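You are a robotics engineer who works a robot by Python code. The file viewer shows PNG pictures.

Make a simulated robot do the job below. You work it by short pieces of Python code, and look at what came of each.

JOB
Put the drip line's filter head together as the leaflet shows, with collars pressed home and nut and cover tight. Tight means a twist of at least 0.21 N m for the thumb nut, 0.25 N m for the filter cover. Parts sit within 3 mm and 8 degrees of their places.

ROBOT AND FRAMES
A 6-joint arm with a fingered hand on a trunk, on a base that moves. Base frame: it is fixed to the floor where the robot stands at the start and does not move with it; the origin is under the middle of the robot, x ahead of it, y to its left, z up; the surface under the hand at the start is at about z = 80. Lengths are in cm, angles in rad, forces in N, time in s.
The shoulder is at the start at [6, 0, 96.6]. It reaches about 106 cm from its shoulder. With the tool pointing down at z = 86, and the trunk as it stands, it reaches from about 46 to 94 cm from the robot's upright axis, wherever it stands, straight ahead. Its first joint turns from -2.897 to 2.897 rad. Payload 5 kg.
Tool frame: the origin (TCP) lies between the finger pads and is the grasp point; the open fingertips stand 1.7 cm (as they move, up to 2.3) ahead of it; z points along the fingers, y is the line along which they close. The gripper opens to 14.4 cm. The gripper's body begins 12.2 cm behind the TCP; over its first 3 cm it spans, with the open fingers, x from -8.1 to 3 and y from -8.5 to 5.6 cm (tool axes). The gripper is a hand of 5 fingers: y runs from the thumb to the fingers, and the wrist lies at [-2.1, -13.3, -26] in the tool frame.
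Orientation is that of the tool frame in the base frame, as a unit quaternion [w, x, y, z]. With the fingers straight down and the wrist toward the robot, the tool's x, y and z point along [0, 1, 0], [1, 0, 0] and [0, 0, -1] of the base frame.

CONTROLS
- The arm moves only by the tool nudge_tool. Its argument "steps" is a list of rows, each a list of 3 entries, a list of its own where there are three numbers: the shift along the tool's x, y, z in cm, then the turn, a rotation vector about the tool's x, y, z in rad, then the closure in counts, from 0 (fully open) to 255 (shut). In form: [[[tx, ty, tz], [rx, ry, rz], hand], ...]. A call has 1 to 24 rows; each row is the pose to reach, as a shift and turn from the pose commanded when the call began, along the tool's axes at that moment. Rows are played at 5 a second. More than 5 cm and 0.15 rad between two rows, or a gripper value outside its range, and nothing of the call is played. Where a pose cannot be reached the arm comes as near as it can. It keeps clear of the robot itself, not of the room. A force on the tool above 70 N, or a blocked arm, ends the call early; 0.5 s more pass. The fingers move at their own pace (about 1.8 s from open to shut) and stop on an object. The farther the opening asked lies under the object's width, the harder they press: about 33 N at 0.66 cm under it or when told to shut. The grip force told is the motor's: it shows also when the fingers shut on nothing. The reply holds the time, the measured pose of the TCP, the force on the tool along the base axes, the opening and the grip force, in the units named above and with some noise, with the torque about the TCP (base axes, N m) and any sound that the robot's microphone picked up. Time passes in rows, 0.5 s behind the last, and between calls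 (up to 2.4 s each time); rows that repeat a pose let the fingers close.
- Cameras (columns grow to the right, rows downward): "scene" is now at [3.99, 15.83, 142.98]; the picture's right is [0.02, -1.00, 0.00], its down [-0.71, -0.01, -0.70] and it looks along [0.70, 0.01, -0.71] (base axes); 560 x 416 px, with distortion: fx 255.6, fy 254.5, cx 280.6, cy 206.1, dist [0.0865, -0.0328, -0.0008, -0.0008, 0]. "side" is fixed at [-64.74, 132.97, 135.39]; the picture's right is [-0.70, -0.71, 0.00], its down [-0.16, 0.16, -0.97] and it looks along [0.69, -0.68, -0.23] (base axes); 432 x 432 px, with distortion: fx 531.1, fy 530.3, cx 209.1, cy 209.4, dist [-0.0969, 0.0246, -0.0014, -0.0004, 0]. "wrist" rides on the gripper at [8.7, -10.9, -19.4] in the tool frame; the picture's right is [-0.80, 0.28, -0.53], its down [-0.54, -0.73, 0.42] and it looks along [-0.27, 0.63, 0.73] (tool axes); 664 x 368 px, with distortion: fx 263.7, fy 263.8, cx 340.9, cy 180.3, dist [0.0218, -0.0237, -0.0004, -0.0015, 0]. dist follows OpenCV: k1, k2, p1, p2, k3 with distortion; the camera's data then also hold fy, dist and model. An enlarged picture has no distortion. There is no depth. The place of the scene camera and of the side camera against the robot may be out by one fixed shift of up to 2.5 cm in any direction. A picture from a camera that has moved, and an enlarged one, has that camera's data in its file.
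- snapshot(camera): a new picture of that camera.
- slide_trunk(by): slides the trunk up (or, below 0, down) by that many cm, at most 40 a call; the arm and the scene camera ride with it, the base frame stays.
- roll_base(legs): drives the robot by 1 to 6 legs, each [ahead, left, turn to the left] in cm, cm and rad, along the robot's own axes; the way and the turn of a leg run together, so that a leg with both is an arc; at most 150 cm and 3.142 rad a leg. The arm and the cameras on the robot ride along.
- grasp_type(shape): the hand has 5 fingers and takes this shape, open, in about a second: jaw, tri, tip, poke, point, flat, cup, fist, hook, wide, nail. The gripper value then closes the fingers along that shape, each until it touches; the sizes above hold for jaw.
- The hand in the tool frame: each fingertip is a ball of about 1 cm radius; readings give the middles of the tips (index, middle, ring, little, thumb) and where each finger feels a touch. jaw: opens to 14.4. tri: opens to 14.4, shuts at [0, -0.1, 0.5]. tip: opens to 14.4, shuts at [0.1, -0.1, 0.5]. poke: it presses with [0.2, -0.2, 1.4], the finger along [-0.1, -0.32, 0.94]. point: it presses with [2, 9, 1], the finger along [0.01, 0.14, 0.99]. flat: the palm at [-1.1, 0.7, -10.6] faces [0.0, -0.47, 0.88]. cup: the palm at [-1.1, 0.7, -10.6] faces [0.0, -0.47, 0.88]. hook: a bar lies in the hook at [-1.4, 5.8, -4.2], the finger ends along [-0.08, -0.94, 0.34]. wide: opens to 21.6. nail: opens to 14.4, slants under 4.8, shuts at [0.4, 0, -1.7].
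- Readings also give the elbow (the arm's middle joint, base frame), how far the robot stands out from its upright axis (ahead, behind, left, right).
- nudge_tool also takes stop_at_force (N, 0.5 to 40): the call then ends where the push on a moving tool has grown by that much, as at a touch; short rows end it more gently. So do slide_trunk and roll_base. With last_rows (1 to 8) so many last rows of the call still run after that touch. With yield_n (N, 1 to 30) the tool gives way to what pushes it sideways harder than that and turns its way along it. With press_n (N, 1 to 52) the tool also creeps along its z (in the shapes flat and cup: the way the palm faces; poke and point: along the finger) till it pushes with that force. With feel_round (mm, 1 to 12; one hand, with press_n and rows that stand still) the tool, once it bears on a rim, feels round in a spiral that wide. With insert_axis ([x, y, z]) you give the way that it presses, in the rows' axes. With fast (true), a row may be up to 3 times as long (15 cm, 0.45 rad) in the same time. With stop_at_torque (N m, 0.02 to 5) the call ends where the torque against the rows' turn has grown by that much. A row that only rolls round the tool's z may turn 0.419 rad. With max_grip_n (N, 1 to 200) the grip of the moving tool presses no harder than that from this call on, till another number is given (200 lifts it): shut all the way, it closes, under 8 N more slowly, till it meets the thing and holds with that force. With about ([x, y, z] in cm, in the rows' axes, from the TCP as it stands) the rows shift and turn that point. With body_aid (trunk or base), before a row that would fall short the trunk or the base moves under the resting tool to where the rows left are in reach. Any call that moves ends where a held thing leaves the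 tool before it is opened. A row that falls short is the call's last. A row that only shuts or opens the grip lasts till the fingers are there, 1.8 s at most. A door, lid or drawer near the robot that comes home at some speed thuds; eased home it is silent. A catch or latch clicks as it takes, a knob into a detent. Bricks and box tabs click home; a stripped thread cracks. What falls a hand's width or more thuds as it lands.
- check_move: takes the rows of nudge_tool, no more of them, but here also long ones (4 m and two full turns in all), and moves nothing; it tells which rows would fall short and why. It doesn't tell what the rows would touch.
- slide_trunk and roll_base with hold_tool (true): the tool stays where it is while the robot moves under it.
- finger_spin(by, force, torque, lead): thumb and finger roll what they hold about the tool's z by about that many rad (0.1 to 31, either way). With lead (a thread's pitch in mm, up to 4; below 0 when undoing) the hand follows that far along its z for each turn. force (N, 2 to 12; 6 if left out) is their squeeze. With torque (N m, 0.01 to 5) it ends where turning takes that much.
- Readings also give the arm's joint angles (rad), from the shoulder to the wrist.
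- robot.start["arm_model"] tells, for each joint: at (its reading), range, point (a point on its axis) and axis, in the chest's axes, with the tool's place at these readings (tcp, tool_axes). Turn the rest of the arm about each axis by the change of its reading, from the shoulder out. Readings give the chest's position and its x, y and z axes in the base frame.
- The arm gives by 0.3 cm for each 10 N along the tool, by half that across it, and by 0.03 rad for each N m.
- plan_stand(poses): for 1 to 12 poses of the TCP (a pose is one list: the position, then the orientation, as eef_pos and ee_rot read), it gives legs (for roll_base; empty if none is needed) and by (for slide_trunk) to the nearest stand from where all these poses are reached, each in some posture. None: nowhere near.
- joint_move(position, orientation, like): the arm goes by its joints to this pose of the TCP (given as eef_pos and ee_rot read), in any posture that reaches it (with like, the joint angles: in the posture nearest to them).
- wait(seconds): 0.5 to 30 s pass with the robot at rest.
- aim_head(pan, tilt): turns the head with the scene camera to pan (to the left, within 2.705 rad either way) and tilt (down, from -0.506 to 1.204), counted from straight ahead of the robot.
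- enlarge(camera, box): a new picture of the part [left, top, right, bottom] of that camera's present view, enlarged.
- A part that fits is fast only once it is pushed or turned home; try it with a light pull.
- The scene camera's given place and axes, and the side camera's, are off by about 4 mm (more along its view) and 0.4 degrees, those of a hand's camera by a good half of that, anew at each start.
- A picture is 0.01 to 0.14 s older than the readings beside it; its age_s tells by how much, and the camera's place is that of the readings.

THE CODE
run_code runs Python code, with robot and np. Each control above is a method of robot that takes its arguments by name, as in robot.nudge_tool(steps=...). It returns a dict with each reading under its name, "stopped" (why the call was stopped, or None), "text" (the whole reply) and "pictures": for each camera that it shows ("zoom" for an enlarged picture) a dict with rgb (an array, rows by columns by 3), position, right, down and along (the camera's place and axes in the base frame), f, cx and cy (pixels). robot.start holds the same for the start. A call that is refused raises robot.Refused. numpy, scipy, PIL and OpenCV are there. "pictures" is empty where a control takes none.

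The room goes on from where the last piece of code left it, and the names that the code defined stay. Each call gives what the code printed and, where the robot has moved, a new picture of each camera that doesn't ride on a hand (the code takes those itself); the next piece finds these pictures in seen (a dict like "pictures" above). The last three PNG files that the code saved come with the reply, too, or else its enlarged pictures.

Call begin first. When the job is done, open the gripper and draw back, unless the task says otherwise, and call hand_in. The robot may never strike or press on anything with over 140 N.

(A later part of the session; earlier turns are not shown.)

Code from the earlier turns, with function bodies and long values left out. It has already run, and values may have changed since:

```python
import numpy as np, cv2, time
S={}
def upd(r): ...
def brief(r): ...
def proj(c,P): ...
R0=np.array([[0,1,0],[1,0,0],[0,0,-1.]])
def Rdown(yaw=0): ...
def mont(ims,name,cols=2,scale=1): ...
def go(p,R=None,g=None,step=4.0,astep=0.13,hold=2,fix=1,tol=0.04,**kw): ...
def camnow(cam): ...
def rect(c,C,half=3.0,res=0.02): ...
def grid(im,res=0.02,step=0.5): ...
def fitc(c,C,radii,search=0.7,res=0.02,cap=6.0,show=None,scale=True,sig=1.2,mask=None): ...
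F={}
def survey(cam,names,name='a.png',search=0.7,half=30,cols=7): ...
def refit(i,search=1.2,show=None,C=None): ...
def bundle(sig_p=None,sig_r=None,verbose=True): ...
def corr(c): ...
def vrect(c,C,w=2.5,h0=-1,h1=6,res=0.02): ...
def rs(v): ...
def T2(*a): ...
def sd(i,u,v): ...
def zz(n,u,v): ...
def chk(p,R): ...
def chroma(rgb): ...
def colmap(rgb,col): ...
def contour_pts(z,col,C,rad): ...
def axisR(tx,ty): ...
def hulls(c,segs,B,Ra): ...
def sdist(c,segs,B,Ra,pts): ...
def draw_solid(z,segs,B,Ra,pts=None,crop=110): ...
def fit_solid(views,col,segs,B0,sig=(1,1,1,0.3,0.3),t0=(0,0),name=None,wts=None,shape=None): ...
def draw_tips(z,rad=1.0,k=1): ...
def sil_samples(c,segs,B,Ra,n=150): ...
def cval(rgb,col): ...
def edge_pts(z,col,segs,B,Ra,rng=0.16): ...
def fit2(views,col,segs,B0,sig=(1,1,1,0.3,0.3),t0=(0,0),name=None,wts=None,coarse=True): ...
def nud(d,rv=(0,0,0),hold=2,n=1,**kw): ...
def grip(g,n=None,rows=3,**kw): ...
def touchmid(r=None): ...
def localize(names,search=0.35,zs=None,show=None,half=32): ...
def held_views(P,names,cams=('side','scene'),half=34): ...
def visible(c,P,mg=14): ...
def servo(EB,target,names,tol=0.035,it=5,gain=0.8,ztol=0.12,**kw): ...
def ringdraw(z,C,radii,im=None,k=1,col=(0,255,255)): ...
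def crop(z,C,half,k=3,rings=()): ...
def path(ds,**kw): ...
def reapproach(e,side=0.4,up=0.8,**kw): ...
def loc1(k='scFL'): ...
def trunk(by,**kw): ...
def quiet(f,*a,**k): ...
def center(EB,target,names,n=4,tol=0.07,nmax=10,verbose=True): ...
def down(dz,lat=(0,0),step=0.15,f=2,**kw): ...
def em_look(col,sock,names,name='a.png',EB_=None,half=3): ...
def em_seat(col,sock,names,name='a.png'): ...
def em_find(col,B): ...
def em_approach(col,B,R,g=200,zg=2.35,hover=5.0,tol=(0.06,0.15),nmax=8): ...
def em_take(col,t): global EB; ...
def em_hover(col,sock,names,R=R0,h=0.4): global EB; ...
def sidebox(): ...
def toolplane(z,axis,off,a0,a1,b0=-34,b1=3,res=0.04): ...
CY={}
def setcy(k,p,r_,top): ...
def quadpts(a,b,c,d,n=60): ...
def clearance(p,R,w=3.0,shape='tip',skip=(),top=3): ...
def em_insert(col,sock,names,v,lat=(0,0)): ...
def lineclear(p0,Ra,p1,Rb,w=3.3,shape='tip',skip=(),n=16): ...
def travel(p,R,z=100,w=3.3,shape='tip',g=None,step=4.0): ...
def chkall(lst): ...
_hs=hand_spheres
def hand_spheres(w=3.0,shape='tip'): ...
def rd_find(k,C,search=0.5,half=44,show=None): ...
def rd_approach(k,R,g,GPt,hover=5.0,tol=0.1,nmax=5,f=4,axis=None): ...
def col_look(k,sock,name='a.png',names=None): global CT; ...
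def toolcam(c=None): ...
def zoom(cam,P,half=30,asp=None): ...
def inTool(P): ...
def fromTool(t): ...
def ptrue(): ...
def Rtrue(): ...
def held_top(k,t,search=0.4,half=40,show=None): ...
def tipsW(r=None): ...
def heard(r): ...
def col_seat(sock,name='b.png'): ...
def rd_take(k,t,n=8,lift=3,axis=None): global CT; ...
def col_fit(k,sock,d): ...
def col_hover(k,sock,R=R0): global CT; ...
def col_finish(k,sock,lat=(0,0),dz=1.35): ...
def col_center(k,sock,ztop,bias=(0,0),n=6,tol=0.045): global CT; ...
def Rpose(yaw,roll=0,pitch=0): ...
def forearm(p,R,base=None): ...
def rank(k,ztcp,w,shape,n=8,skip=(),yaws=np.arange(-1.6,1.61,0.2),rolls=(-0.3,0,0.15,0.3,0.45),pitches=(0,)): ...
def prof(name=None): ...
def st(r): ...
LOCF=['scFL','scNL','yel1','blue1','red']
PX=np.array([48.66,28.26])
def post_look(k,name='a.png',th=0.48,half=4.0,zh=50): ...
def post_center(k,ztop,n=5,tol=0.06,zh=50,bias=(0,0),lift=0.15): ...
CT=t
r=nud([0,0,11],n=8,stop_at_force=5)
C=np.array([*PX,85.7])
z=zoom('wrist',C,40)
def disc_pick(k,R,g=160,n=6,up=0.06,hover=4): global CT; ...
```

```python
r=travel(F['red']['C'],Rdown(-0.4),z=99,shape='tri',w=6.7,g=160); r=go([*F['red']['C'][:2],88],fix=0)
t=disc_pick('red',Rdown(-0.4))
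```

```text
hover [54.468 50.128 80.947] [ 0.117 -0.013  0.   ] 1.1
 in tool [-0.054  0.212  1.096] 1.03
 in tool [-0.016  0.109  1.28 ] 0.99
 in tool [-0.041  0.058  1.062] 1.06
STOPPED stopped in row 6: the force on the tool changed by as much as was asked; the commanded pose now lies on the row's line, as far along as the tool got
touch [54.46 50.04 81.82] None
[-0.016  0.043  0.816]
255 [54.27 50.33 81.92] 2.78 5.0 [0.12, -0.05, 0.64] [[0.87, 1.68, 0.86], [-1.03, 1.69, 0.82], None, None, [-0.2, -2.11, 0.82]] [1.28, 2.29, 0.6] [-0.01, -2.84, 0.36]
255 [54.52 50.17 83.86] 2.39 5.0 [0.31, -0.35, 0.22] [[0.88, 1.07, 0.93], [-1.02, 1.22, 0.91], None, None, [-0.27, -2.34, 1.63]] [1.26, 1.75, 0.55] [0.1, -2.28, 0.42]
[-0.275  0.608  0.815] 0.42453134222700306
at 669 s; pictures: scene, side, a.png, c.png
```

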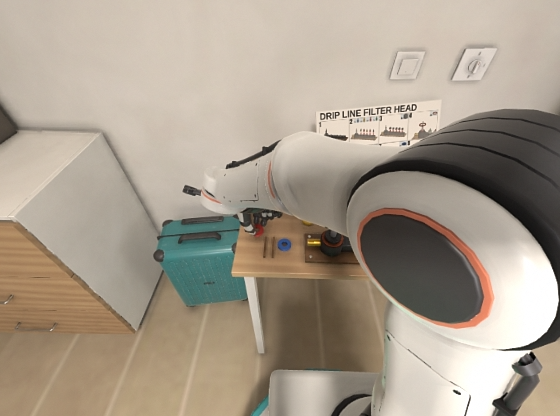

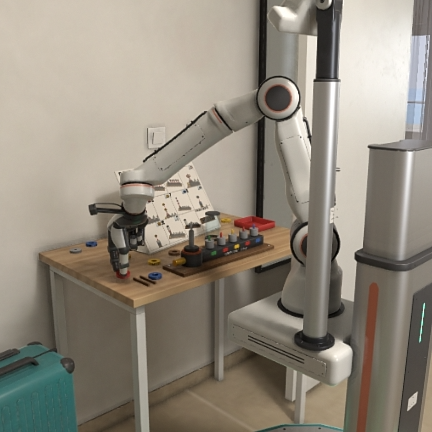

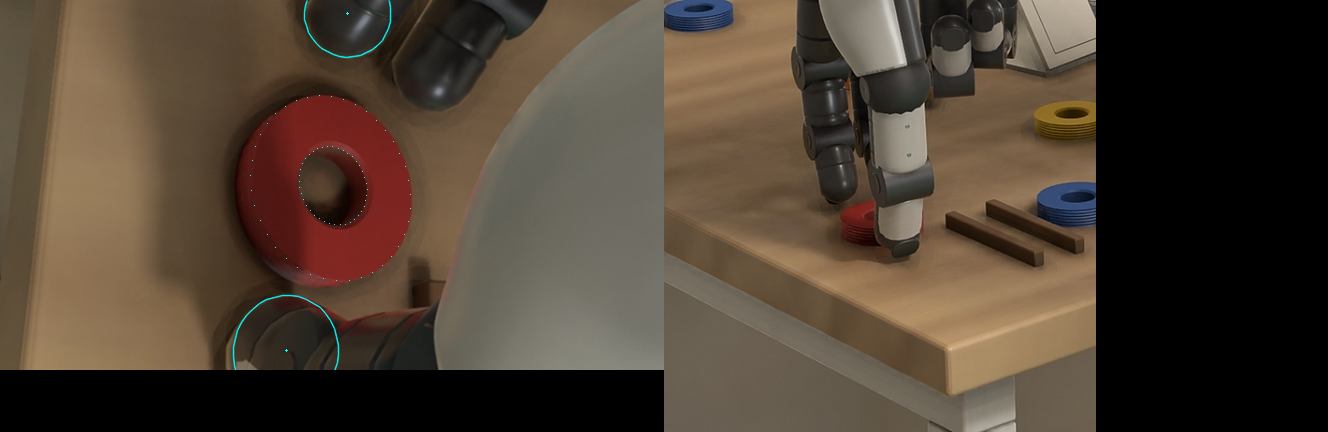

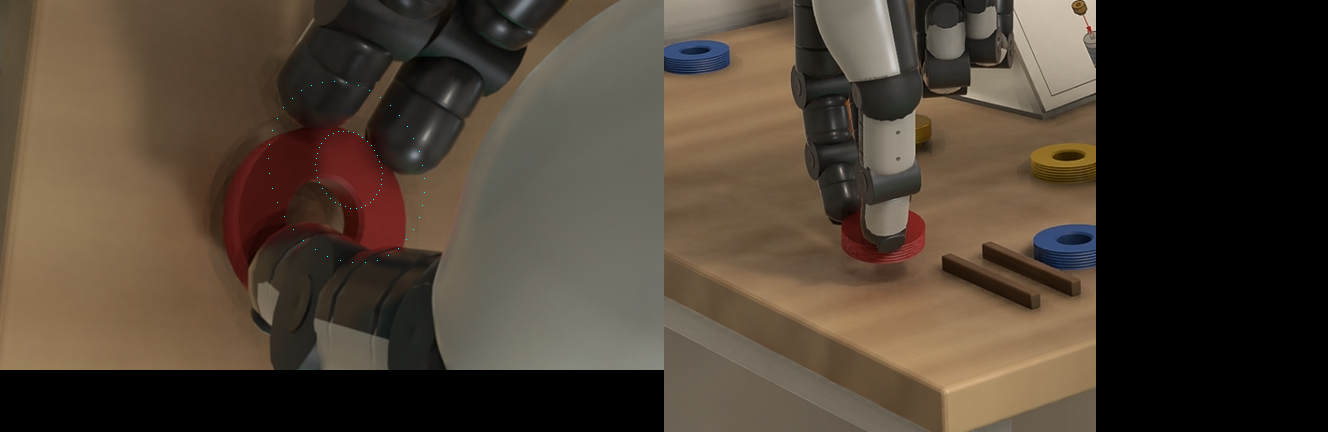

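```python
r=down(2.0,f=1.2,step=0.12); st(r)
r=grip(160,rows=4); print(heard(r)); r=nud([0,0,2.5],n=3)
k='red'; P,sc_,z=rd_find(k,F[k]['C'],1.2,half=50); print(P,sc_)
mont([dict(rgb=ringdraw(z,P,F[k]['radii'])),vrect(zoom('side',P,36),[*P[:2],80],3,-1.2,2.5,0.01)],'a.png',2)
```

```text
STOPPED stopped in row 14: the force on the tool changed by as much as was asked; the commanded pose now lies on the row's line, as far along as the tool got
255 [54.27 50.08 82.33] 2.38 4.4 None [[0.87, 1.09, 0.91], [-1.11, 1.23, 0.89], None, None, [-0.26, -2.31, 1.61]] [1.26, 1.75, 0.55] [0.04, -2.38, 0.29]
[]
[53.852 50.234 80.947] 1.0293890667576244
at 676 s; pictures: scene, side, a.png
```

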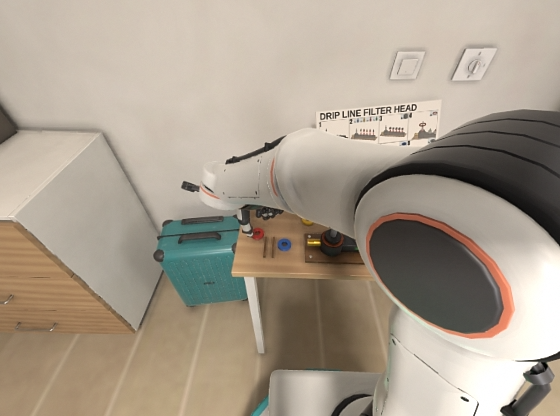

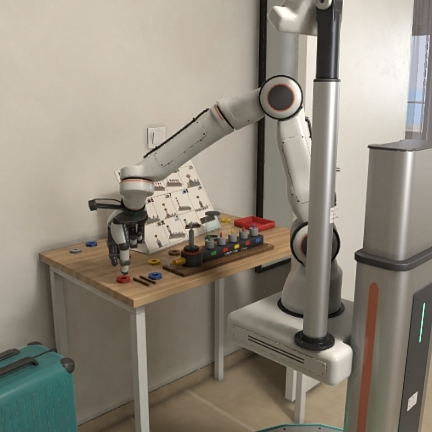

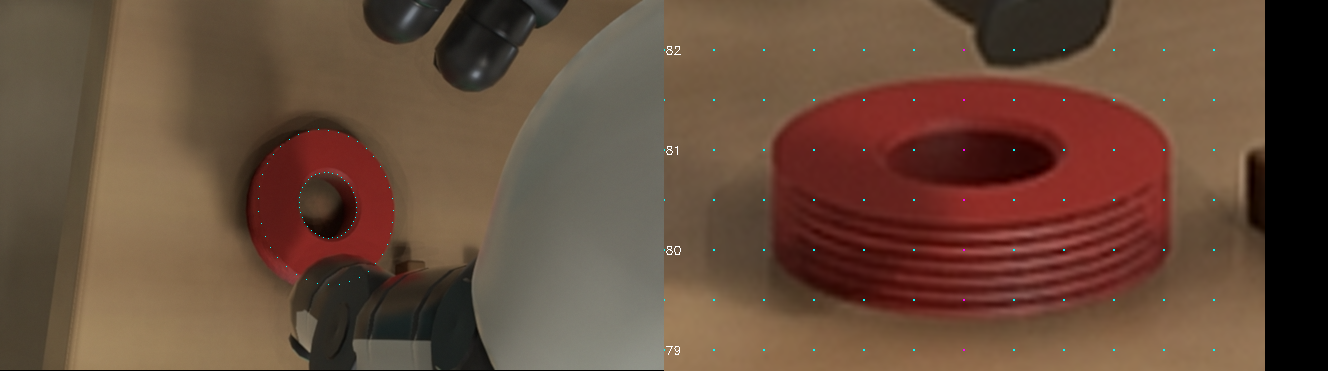

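```python
F['red']['C']=np.array([P[0]-0.05,P[1]-0.03,80.98])
for kk in ('yel1','blue1','brown'): pass
t=rd_approach('red',Rdown(-0.45),160,[-0.03,0.03,1.05],hover=3,f=2.5)
r=down(0.5,f=1.5,step=0.08); r=path([[0,0,0]]*5,press_n=4); st(r)
t=inTool(rd_find(k,F[k]['C'],0.45)[0]); print(t)
r=grip(255,4,rows=6,press_n=4); st(r)
r=path([[0,0,0]]*4,press_n=4); st(r)
r=path([[0,0,0.12*i] for i in range(1,11)]+[[0,0,1.2]]*2); st(r)
r=upd(robot.wait(seconds=2)); st(r)
t,sc_,z,P=held_top(k,t,half=44); print(t,sc_); CT=t
mont([dict(rgb=ringdraw(z,P,F[k]['radii'])),zoom('side',P,36)],'c.png',2)
```

```text
hover [53.908 50.203 80.98 ] [ 0.106 -0.001  0.   ] 1.1
 in tool [-0.349  0.12   0.946] 1.1
 in tool [ 0.078 -0.048  0.898] 1.11
 in tool [0.06  0.008 1.068] 1.08
STOPPED stopped in row 7: the force on the tool changed by as much as was asked; the commanded pose now lies on the row's line, as far along as the tool got
160 [53.85 50.17 81.84] 5.38 0.1 [0.32, -0.22, 3.62] [[1.77, 3.73, 1.65], None, None, None, [0.59, -4.31, 1.7]] [1.25, 3.69, 0.52] [-0.06, -3.82, 0.38]
[-0.024  0.087  0.741]
255 [53.8  50.28 81.76] 3.22 4.0 [-0.72, 0.49, 4.03] [[0.97, 1.62, 0.76], [-0.78, 1.71, 0.79], None, None, [0.33, -2.84, 1.45]] [1.15, 2.44, 0.48] [0.04, -2.97, 0.4]
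255 [53.83 50.3  81.75] 3.18 4.0 [-0.98, 0.52, 3.67] [[0.95, 1.56, 0.8], [-0.8, 1.74, 0.75], None, None, [0.22, -2.84, 1.38]] [1.25, 2.45, 0.48] [-0.03, -2.88, 0.34]
STOPPED stopped in row 9: the held thing left the tool; the commanded pose is now the measured one
255 [53.88 50.37 82.49] 1.34 0.0 None [None, [-0.89, 1.28, 1.71], None, None, [-0.1, -2.42, 1.72]] [1.28, 1.71, 0.6] [0.07, -1.94, 0.47]
255 [53.74 50.32 82.51] 0.74 4.3 [-0.09, 0.08, 2.16] [[1.09, 1.41, 1.71], None, None, None, [0.37, -2.33, 1.69]] [1.24, 1.28, 0.56] [0.02, -1.89, 0.41]
[-0.015  0.338  0.74 ] 0.482369772535051
at 690 s; pictures: scene, side, a.png, c.png
```

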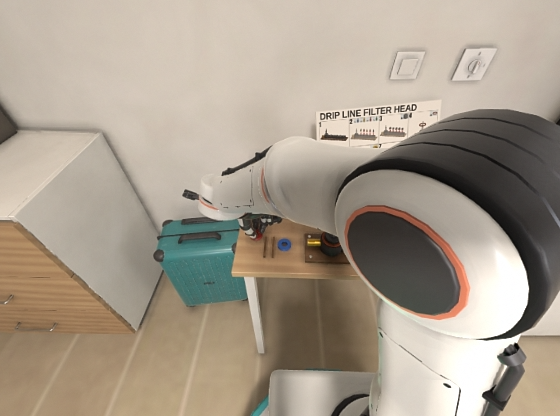

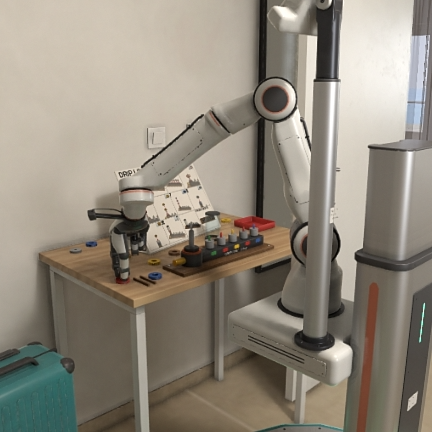

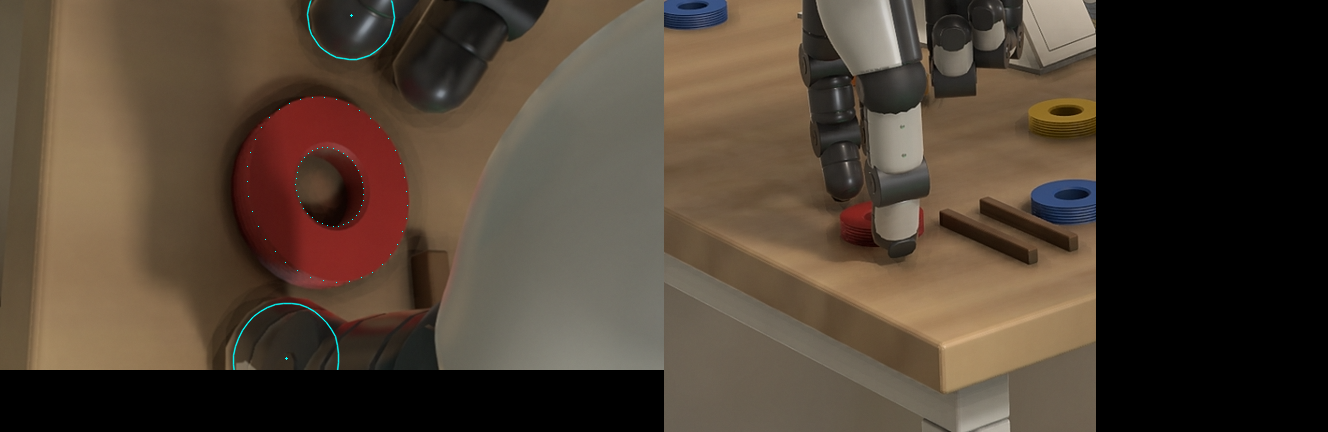

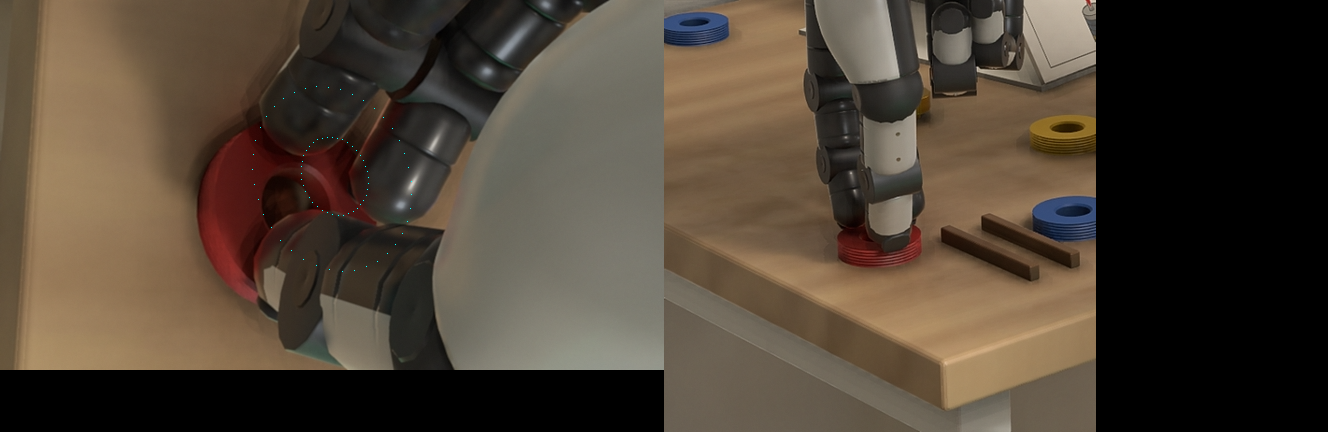

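```python
r=nud([0,0,0.6],n=2); r=grip(160,rows=4); r=nud([0,0,5],n=3)
r=upd(robot.grasp_type(shape='nail')); r=grip(163,rows=10); r=grip(163,rows=4); print(r['gripper_width'],r['fingertips'])
P,sc_,z=rd_find(k,F[k]['C'],1.2,half=50); print(P,sc_); F[k]['C']=P
r=grip(170,rows=5); print(r['gripper_width'],r['fingertips'])
_hs2=hand_spheres
def hand_spheres(w=3.0,shape='tip'):
    if shape!='nail': return _hs(w,shape)
    H=_hs(3.0,'tip'); keep=~(((H[:,0]>-0.5)&(H[:,2]>-10.5)&(H[:,0]<2)))
    a=w/2+1.1
    ch=[[(0.2,-a,-1.7,1.15),(0.2,-a-3.0,-2.7,1.45),(0.5,-a-2.9,-7.3,1.65),(1.2,-5,-11,2.3)],[(0.3,a,-1.6,1.05),(0.4,a+2.1,-2.8,1.25),(0.7,a+3.5,-5.6,1.3),(1.2,4.6,-11.5,1.3)]]
    out=list(H[keep])
    for c in ch:
        c=np.array(c,float)
        for p_,q_ in zip(c[:-1],c[1:]):
            n=int(np.linalg.norm(p_[:3]-q_[:3])/0.5)+1; out+=[p_+(q_-p_)*i/n for i in range(n+1)]
    return np.array(out)
print([(round(y_,1),clearance([*F[k]['C'][:2],79.7],Rdown(y_),4.6,'nail',skip=(k,),top=1)[0]) for y_ in np.arange(-1.2,0.4,0.2)])
z=zoom('side',S['p']+[0,0,5],36); z['tp']=S['p'].copy(); z['tR']=S['R'].copy()
def draw_model(z,w,shape):
    im=cv2.resize(z['rgb'],None,fx=2,fy=2); c=corr(z); H=hand_spheres(w,shape); Pm=H[:,:3]@S['R'].T+S['p']; uv=proj(c,Pm); dep=(Pm-c['position'])@c['along']
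    m=np.zeros(im.shape[:2],np.uint8)
    for u,r_,d_ in zip(uv,H[:,3],dep): cv2.circle(m,(int(2*u[0]),int(2*u[1])),int(2*r_*c['f']/d_),1,-1)
    cs,_=cv2.findContours(m,cv2.RETR_LIST,cv2.CHAIN_APPROX_NONE); cv2.drawContours(im,cs,-1,(0,255,255),1); return im
mont([draw_model(z,4.6,'nail')],'a.png',1)
```

```text
5.12 [[0.11, 3.55, -1.24], [-1.22, -0.61, -6.65], [-3.47, -1.06, -7.84], [-5.11, -1.06, -8.79], [0.2, -3.69, -1.37]]
[53.713 50.867 80.98 ] 1.213058194515435
5.04 [[0.19, 3.23, -1.39], [-1.2, -0.43, -7.75], [-3.58, -0.83, -8.8], [-5.2, -0.94, -9.59], [0.2, -3.36, -1.62]]
[(np.float64(-1.2), ('strip_0_15', 1.4)), (np.float64(-1.0), ('strip_0_15', 2.1)), (np.float64(-0.8), ('strip_0_15', 2.7)), (np.float64(-0.6), ('strip_0_15', 2.8)), (np.float64(-0.4), ('strip_0_15', 2.9)), (np.float64(-0.2), ('strip_0_11', 2.9)), (np.float64(-0.0), ('strip_0_6', 2.2)), (np.float64(0.2), ('strip_0_4', 1.1))]
at 700 s; pictures: scene, side, a.png
```

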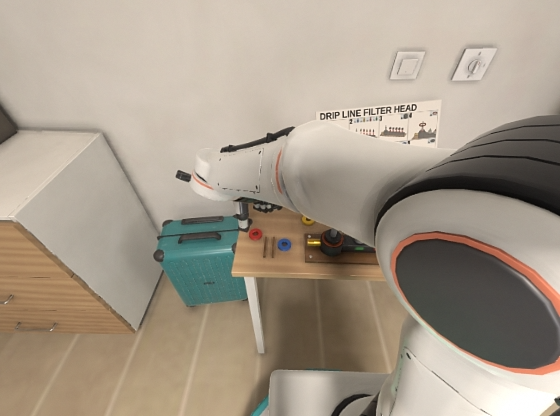

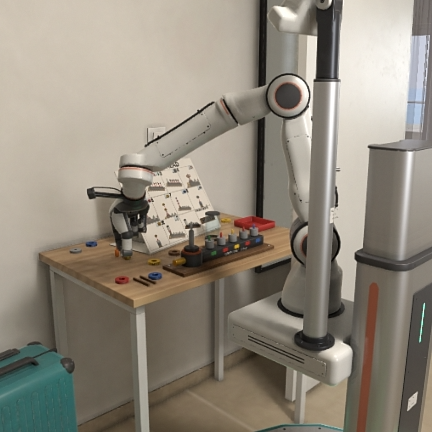

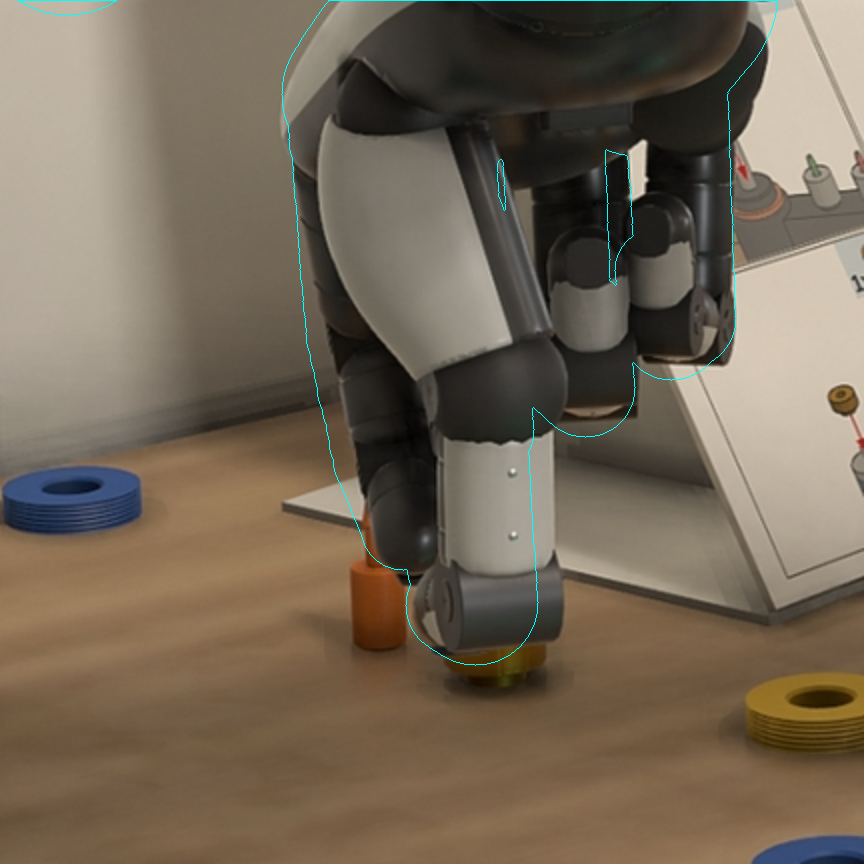

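```python
def hand_spheres(w=3.0,shape='tip'):
    if shape!='nail': return _hs(w,shape)
    H=_hs(3.0,'tip'); keep=~(((H[:,0]>-0.5)&(H[:,2]>-10.5)&(H[:,0]<2)))
    a=w/2+1.1
    ch=[[(0.2,-a,-1.7,1.15),(-0.45,-a-3.0,-2.7,1.5),(-0.3,-a-2.9,-7.3,1.65),(1.2,-5,-11,2.3)],[(0.3,a,-1.6,1.05),(0.4,a+2.1,-2.8,1.25),(0.7,a+3.5,-5.6,1.3),(1.2,4.6,-11.5,1.3)]]
    out=list(H[keep])
    for c in ch:
        c=np.array(c,float)
        for p_,q_ in zip(c[:-1],c[1:]):
            n=int(np.linalg.norm(p_[:3]-q_[:3])/0.5)+1; out+=[p_+(q_-p_)*i/n for i in range(n+1)]
    return np.array(out)
def nail_pick(k,R,g=170,n=5,GPt=(0.25,-0.05,-0.85),hover=3.5,lift=1.5,axis=None):
    global CT
    t=rd_approach(k,R,g,GPt,hover=hover,f=2.5,axis=axis)
    if t is None: return None
    r=down(0.7,f=1.5,step=0.08); r=path([[0,0,0]]*5,press_n=2.5); st(r)
    t=inTool(rd_find(k,F[k]['C'],0.45)[0]); t[2]=(t[2]+(S['R'].T@(F[k]['C']-S['p']))[2])/2; print(t)
    r=grip(255,n,rows=5,press_n=2.5); st(r)
    r=path([[0,0,0]]*4,press_n=2.5); st(r); t[2]=(t[2]+(S['R'].T@(F[k]['C']-S['p']))[2])/2
    r=path([[0,0,lift*i/10] for i in range(1,11)]+[[0,0,lift]]*2); st(r)
    r=upd(robot.wait(seconds=1.5)); st(r)
    t,sc_,z,P=held_top(k,t,half=44); print(t,sc_); CT=t
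    mont([dict(rgb=ringdraw(z,P,F[k]['radii'])),zoom('side',P,36)],'c.png',2)
    return t
t=nail_pick('red',Rdown(-0.5))
```

```text
hover [53.653 50.738 80.98 ] [-0.06  -0.129  0.   ] 1.02
 in tool [ 0.196 -0.05  -0.737] 1.02
STOPPED stopped in row 8: the force on the tool changed by as much as was asked; the commanded pose now lies on the row's line, as far along as the tool got
170 [53.59 50.62 79.36] 4.54 0.0 [0.29, -0.05, 0.75] [[0.69, 2.91, -0.6], None, None, None, None] [0.15, 3.37, -1.7] [0.22, -3.61, -1.84]
[ 0.21  -0.043 -1.602]
255 [53.59 50.6  79.32] 3.59 5.1 [0.25, -0.37, 2.34] [[0.28, 2.03, -1.25], None, None, None, [0.32, -1.9, -1.52]] [0.33, 2.73, -1.65] [0.3, -2.89, -1.74]
255 [53.59 50.61 79.33] 3.55 4.8 [-0.7, -0.15, 2.36] [[0.25, 2.01, -1.41], None, None, None, [0.19, -1.97, -1.47]] [0.33, 2.73, -1.65] [0.3, -2.89, -1.74]
255 [53.62 50.61 80.69] 3.54 5.4 [-0.24, 0.34, -0.1] [[0.02, 1.99, -1.5], None, None, None, [0.33, -2.04, -1.4]] [0.33, 2.73, -1.65] [0.3, -2.89, -1.74]
255 [53.61 50.61 80.68] 3.54 5.6 [-0.05, 0.04, -0.08] [[0.13, 1.94, -1.4], None, None, None, [0.35, -2.01, -1.32]] [0.33, 2.73, -1.65] [0.3, -2.89, -1.74]
[ 0.288 -0.15  -1.626] 0.9263394688123477
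at 714 s; pictures: scene, side, a.png, c.png
```

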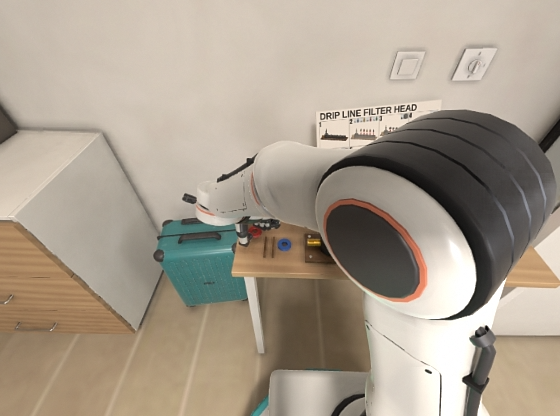

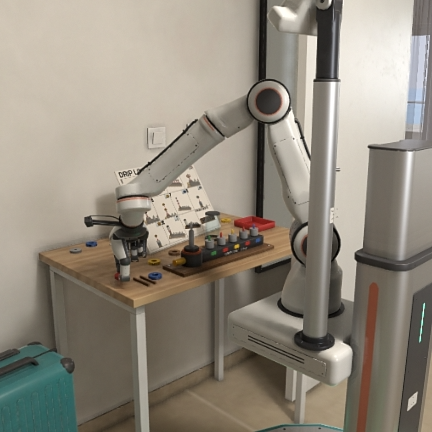

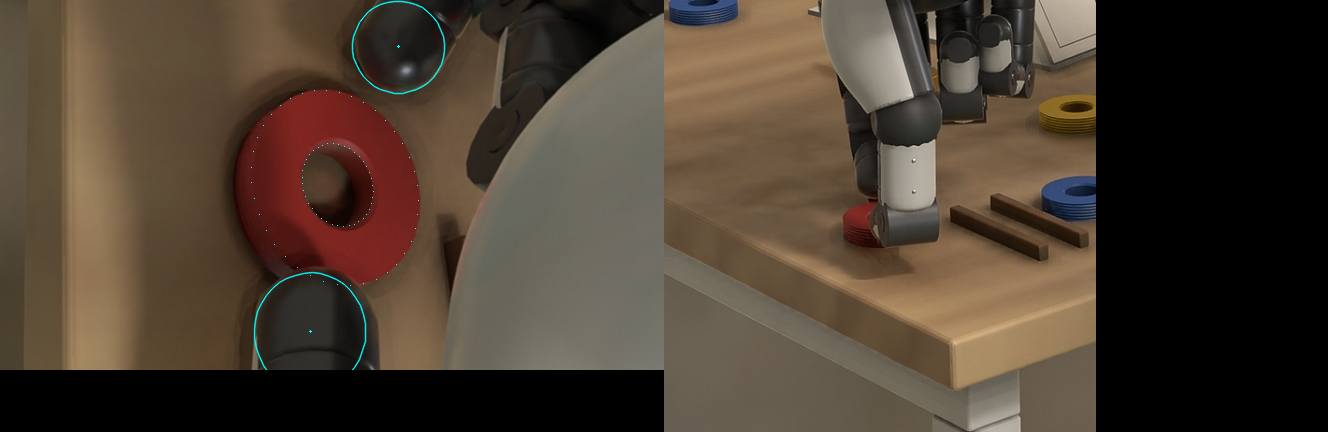

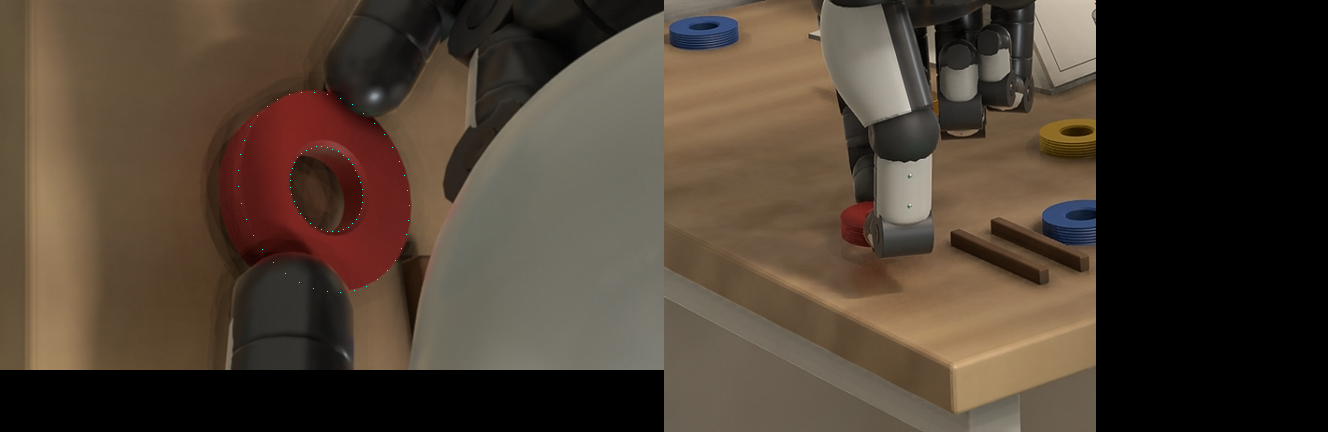

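```python
RISE=np.array([59.9,11.6,81.63])
for yaw in (-0.9,-0.7,-0.5,0.5,0.8): print('nail',yaw,clearance(RISE-Rdown(yaw)@CT,Rdown(yaw),4.7,'nail'))
for yaw in (-0.5,-0.3,0,0.2): print('tri',yaw,clearance([*RISE[:2],81.8],Rdown(yaw),5.4,'tri'))
```

```text
nail -0.9 [('cover', 0.3), ('board', 0.8), ('mani', 3.5)]
nail -0.7 [('board', 0.2), ('cover', 1.1), ('mani', 2.7)]
nail -0.5 [('board', -0.1), ('cover', 1.5), ('mani', 2.1)]
nail 0.5 [('board', 0.3), ('cover', 0.7), ('mani', 2.8)]
nail 0.8 [('board', 1.4), ('cover', 1.5), ('mani', 4.1)]
tri -0.5 [('board', 1.6), ('cover', 1.7), ('mani', 3.6)]
tri -0.3 [('board', 1.3), ('cover', 1.5), ('mani', 3.2)]
tri 0 [('cover', 0.2), ('board', 1.1), ('mani', 2.9)]
tri 0.2 [('cover', -0.1), ('board', 1.2), ('mani', 3.0)]
at 714 s; pictures: none, as the robot has not moved
```

```python
RISE=np.array([59.6,-7.8,81.63]); RN=Rdown(0.25); RT=Rdown(0.1)
print(clearance(RISE-RN@CT,RN,4.7,'nail'),clearance([*RISE[:2],81.8],RT,5.4,'tri'))
def to_riser(k,th=0.9):
    global CT
    CY.pop(k,None); C=np.array([*RISE[:2],80.73+th])
    r=go([*S['p'][:2],98.5],fix=0,step=2.5,hold=0)
    tp=C-RN@CT; print('path',lineclear(S['p'],S['R'],[*tp[:2],98.5],RN,4.7,'nail'))
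    r=go([*tp[:2],98.5],RN,fix=0,step=3,hold=0); r=go(tp+[0,0,0.8],RN,fix=0,step=2.5); st(r)
    assert r.get('touch') and r['touch'][0] and r['touch'][4]
    r=down(1.3,f=1.2,step=0.1); st(r)
    t,sc_,z,P=held_top(k,CT,half=44)
    r=grip(168,rows=4); r=nud([0,0,4],n=5,hold=0); r=go([*RISE[:2],87.5],RT,fix=0)
    r=upd(robot.grasp_type(shape='tri')); r=grip(160,rows=8)
    F[k]['C']=np.array([P[0],P[1],C[2]]); P,sc_,z=rd_find(k,F[k]['C'],0.9,half=50); print('on strip',P,sc_); F[k]['C']=P
    mont([dict(rgb=ringdraw(z,P,F[k]['radii'])),zoom('scene',P,35)],'b.png',2)
    return sc_
def tri_take(k,n=6,zt=0.25,R=None):
    global CT
    R=RT if R is None else R
    t=rd_approach(k,R,160,[-0.03,0.0,zt],hover=3,f=2.5)
    if t is None: return None
    t[2]=(t[2]+S['p'][2]-F[k]['C'][2])/2
    r=grip(255,n,rows=5); st(r)
    r=path([[0,0,0.2*i] for i in range(1,11)]+[[0,0,2.0]]*2); st(r)
    r=upd(robot.wait(seconds=1.0)); st(r)
    t,sc_,z,P=held_top(k,t,half=44); print(t,sc_); CT=t
    mont([dict(rgb=ringdraw(z,P,F[k]['radii'])),zoom('scene',P,35)],'c.png',2)
    return t
if to_riser('red')>0.8: t=tri_take('red',zt=0.25)
```

```text
[('board', 2.9), ('tray', 3.3), ('cover', 3.4)] [('board', 2.2), ('cover', 4.0), ('mani', 4.7)]
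path ('rod', 5.1)
255 [59.96 -8.07 80.91] 3.26 5.0 [0.09, -0.36, -0.83] [[0.12, 1.97, -1.18], None, None, None, [0.44, -1.95, -1.43]] [0.28, 2.74, -1.48] [0.37, -2.79, -1.82]
STOPPED stopped in row 8: the force on the tool changed by as much as was asked; the commanded pose now lies on the row's line, as far along as the tool got
255 [59.93 -8.   80.22] 3.39 4.6 None [[0.25, 1.88, -1.43], None, None, None, [0.41, -2.05, -1.43]] [0.32, 2.6, -1.61] [0.27, -2.9, -1.8]
on strip [59.63  -7.685 81.63 ] 1.2450353517052677
hover [59.717 -7.786 81.63 ] [ 0.087 -0.1    0.   ] 1.19
 in tool [-0.082  0.139  0.35 ] 1.16
 in tool [-0.065 -0.05   0.275] 1.17
255 [59.73 -7.75 81.81] 3.31 4.5 [-0.01, -0.12, 0.27] [[0.92, 1.73, 0.61], [-0.82, 1.77, 0.53], None, None, [-0.15, -1.88, 0.38]] [1.25, 2.55, 0.5] [-0.04, -2.96, 0.42]
255 [59.82 -7.74 83.9 ] 3.31 4.9 [-0.13, -0.09, -0.11] [[0.99, 1.68, 0.56], [-0.93, 1.9, 0.48], None, None, [-0.13, -1.99, 0.38]] [1.25, 2.55, 0.5] [-0.04, -2.96, 0.42]
255 [59.82 -7.73 83.88] 3.31 4.8 [-0.1, -0.01, 0.02] [[0.93, 1.68, 0.52], [-0.95, 1.82, 0.51], None, None, [-0.04, -2.02, 0.37]] [1.25, 2.55, 0.5] [-0.04, -2.96, 0.42]
[-0.05  -0.028  0.248] 1.049417953905972
at 744 s; pictures: scene, side, b.png, a.png, c.png
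```

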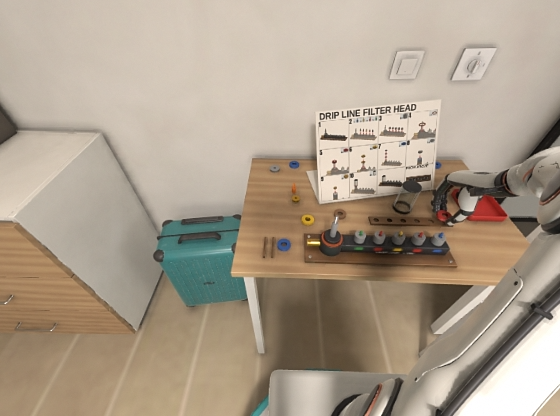

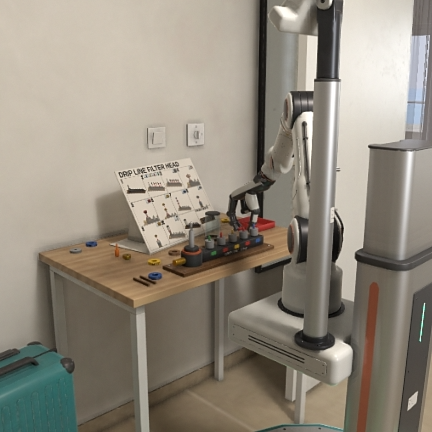

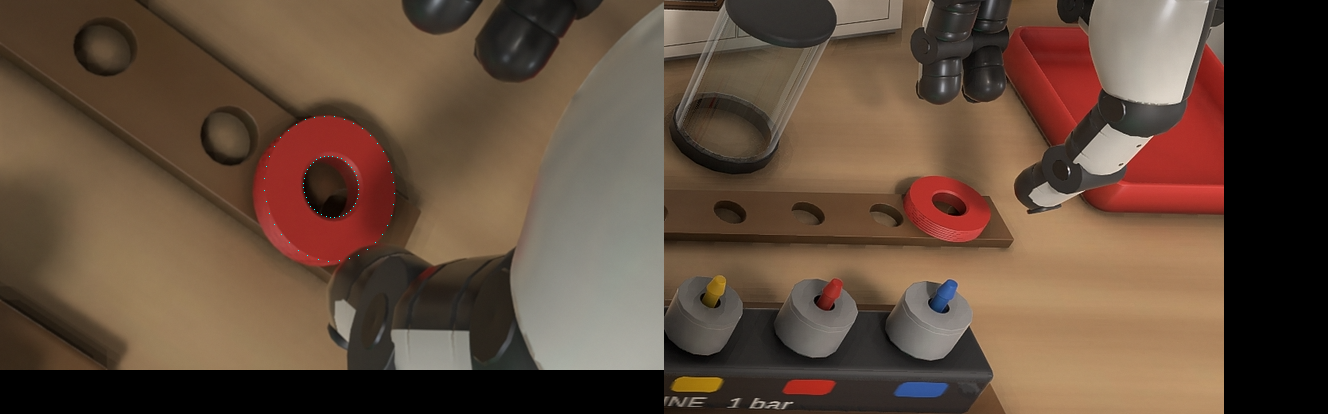

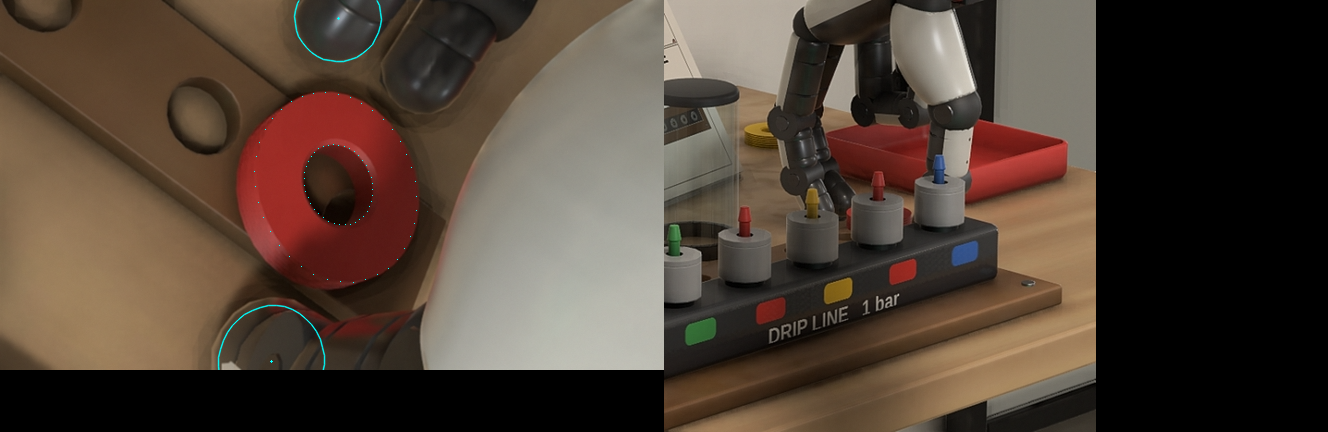

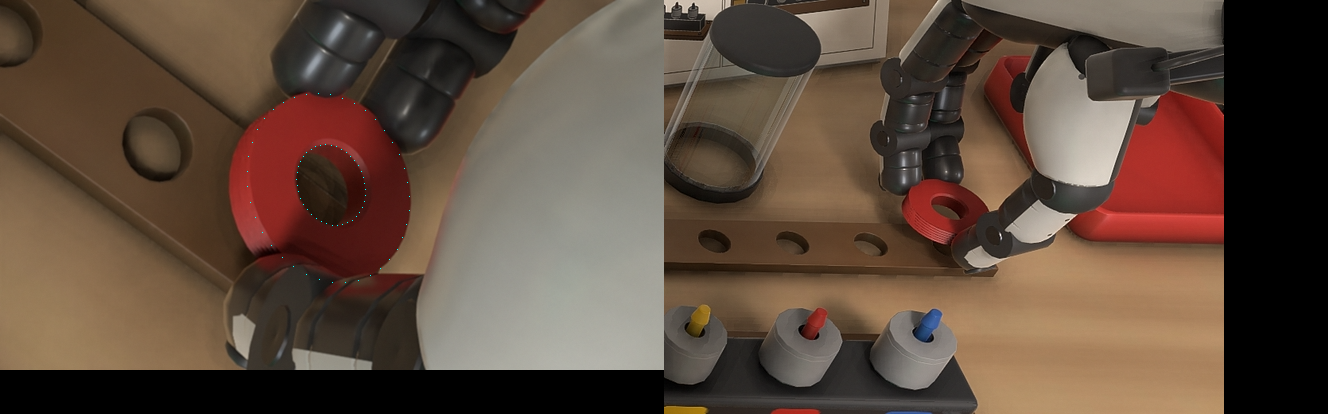

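```python
def disc_hover(k,zc=93.45):
    global CT
    r=go([*S['p'][:2],95],fix=0,step=2.5,hold=0); r=go([53,12,98.5],R0,fix=0,step=3,hold=0)
    r=go(np.array([*PX,97.2])-R0@CT,R0,fix=0,step=2.5); st(r)
    t,sc_,z,P=held_top(k,CT,half=44); print(CT,'->',t,sc_); CT=t
    quiet(localize,LOCF); e=np.array([*PX,97.2])-(ptrue()+Rtrue()@CT); print('e',e)
    r=nud([e[0]*0.7,e[1]*0.7,0])
    r=down(97.2-e[2]-zc-0.15,f=2,step=0.4)
    if r['stopped']: post_look(k,th=0.9,half=3.2,zh=44); return None
    e,d=post_center(k,zc,zh=44,tol=0.08,n=4); top,t=post_look(k,th=0.9,half=3.2,zh=44); return top,d
LOCF=['scFL','scNL','yel1','blue1','brown']
o=disc_hover('red')
```

```text
255 [48.76 28.46 97.44] 3.11 6.0 [0.15, 0.44, 0.05] [[0.89, 1.72, 0.6], [-0.89, 1.79, 0.56], None, None, [-0.1, -2.03, 0.42]] [1.3, 2.5, 0.58] [0.0, -2.92, 0.39]
[-0.05  -0.028  0.248] -> [-0.042 -0.059  0.248] 0.9452247727763896
e [-0.043 -0.121  0.049]
 err [ 0.063 -0.025 -0.115] mean [ 0.063 -0.025 -0.115] 0.88
 err [-0.064  0.099 -0.103] mean [-0.032  0.049 -0.051] 0.91
 err [-0.003  0.027 -0.031] mean [-0.001  0.009 -0.01 ] 0.9
top [48.663 28.233 93.481] rel [ 0.003 -0.027] in tool [-0.056 -0.041  0.248] 0.9 F [0.1, -0.3, -0.1]
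at 755 s; pictures: scene, side, a.png
```

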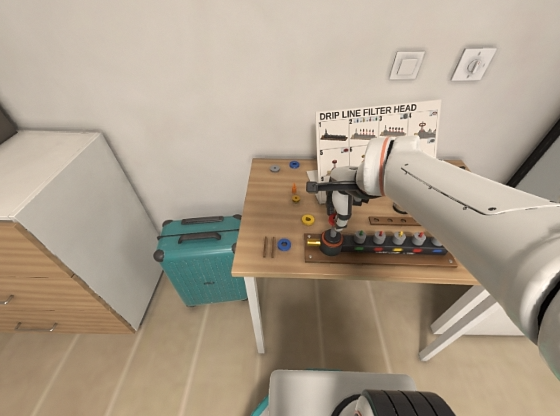

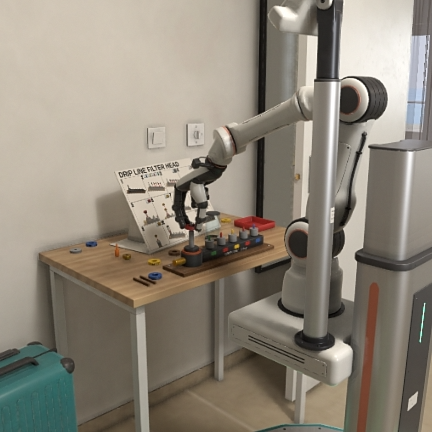

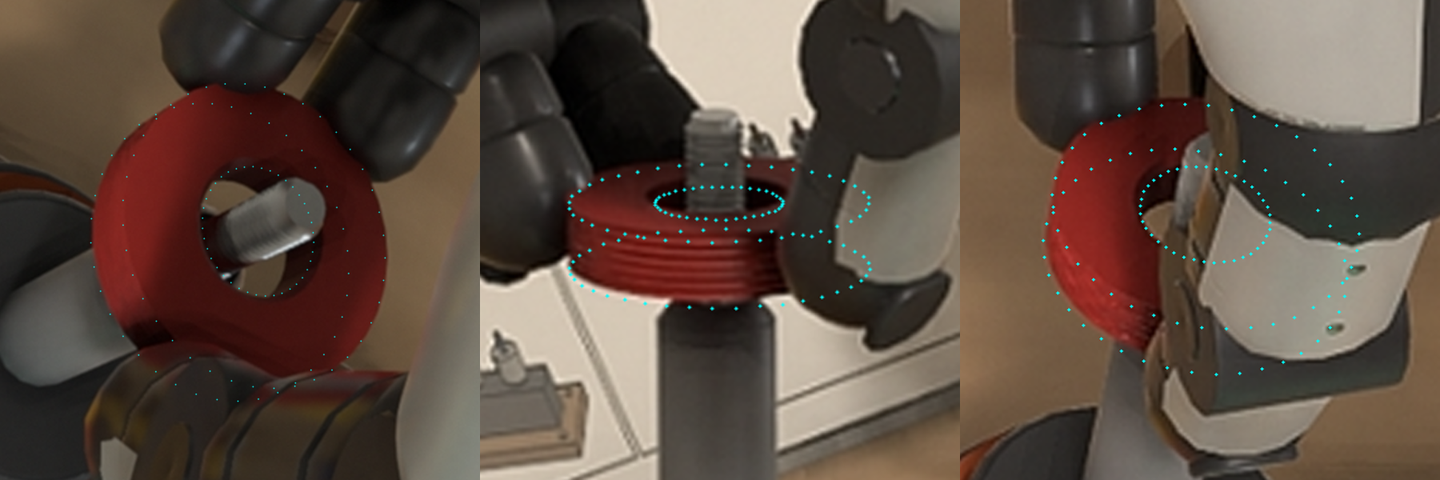

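```python
def disc_seat(k,ztop,d=(0,0),th=0.9,g=160):
    zt=ztop+CT[2]
    for i in range(5):
        dz=S['p'][2]-zt
        r=down(dz+0.1,(d[0],d[1]) if i==0 else (0,0),f=3,step=max(0.15,dz/20)); print(S['p'],r['ft_force'],r.get('touch'),heard(r))
        if S['p'][2]-zt<0.35: break
        top,t=post_look(k,th=th,half=3.2,zh=44); r=path([[*((PX-top[:2])*0.7),0.1]]*3)
    top,t=post_look(k,th=th,half=3.2,zh=44)
    if top[2]-ztop>0.45: print('NOT DOWN'); return False
    r=grip(g,rows=4); print(heard(r)); r=nud([0,0,98-S['p'][2]],n=8,stop_at_force=5)
    C=np.array([*PX,ztop]); z=zoom('wrist',C,40); z['D']=quiet(localize,LOCF)
    print('seated',fitc(z,C,F[k]['radii'],search=0.4,scale=False))
    mont([crop(z,C,4.2,rings=[(C,F[k]['radii'])]),vrect(zoom('side',[*PX,90],36),[*PX,84],4.2,0,12,0.02)],'b.png',2)
    return True
disc_seat('red',87.7,(0.03,0.03))
```

```text
[48.88 28.36 87.97] [0.0, -1.3, 1.0] [[0.95, 1.73, 0.72], [-0.95, 1.78, 0.43], None, None, [-0.12, -1.99, 0.52]] []
top [48.735 28.176 87.65 ] rel [ 0.075 -0.084] in tool [-0.092 -0.01   0.247] 0.78 F [0.02, 0.21, 0.78]
[]
seated (array([48.683, 28.238, 87.7  ]), 1, np.float64(0.9725417537366274))
at 766 s; pictures: scene, side, a.png, b.png
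```

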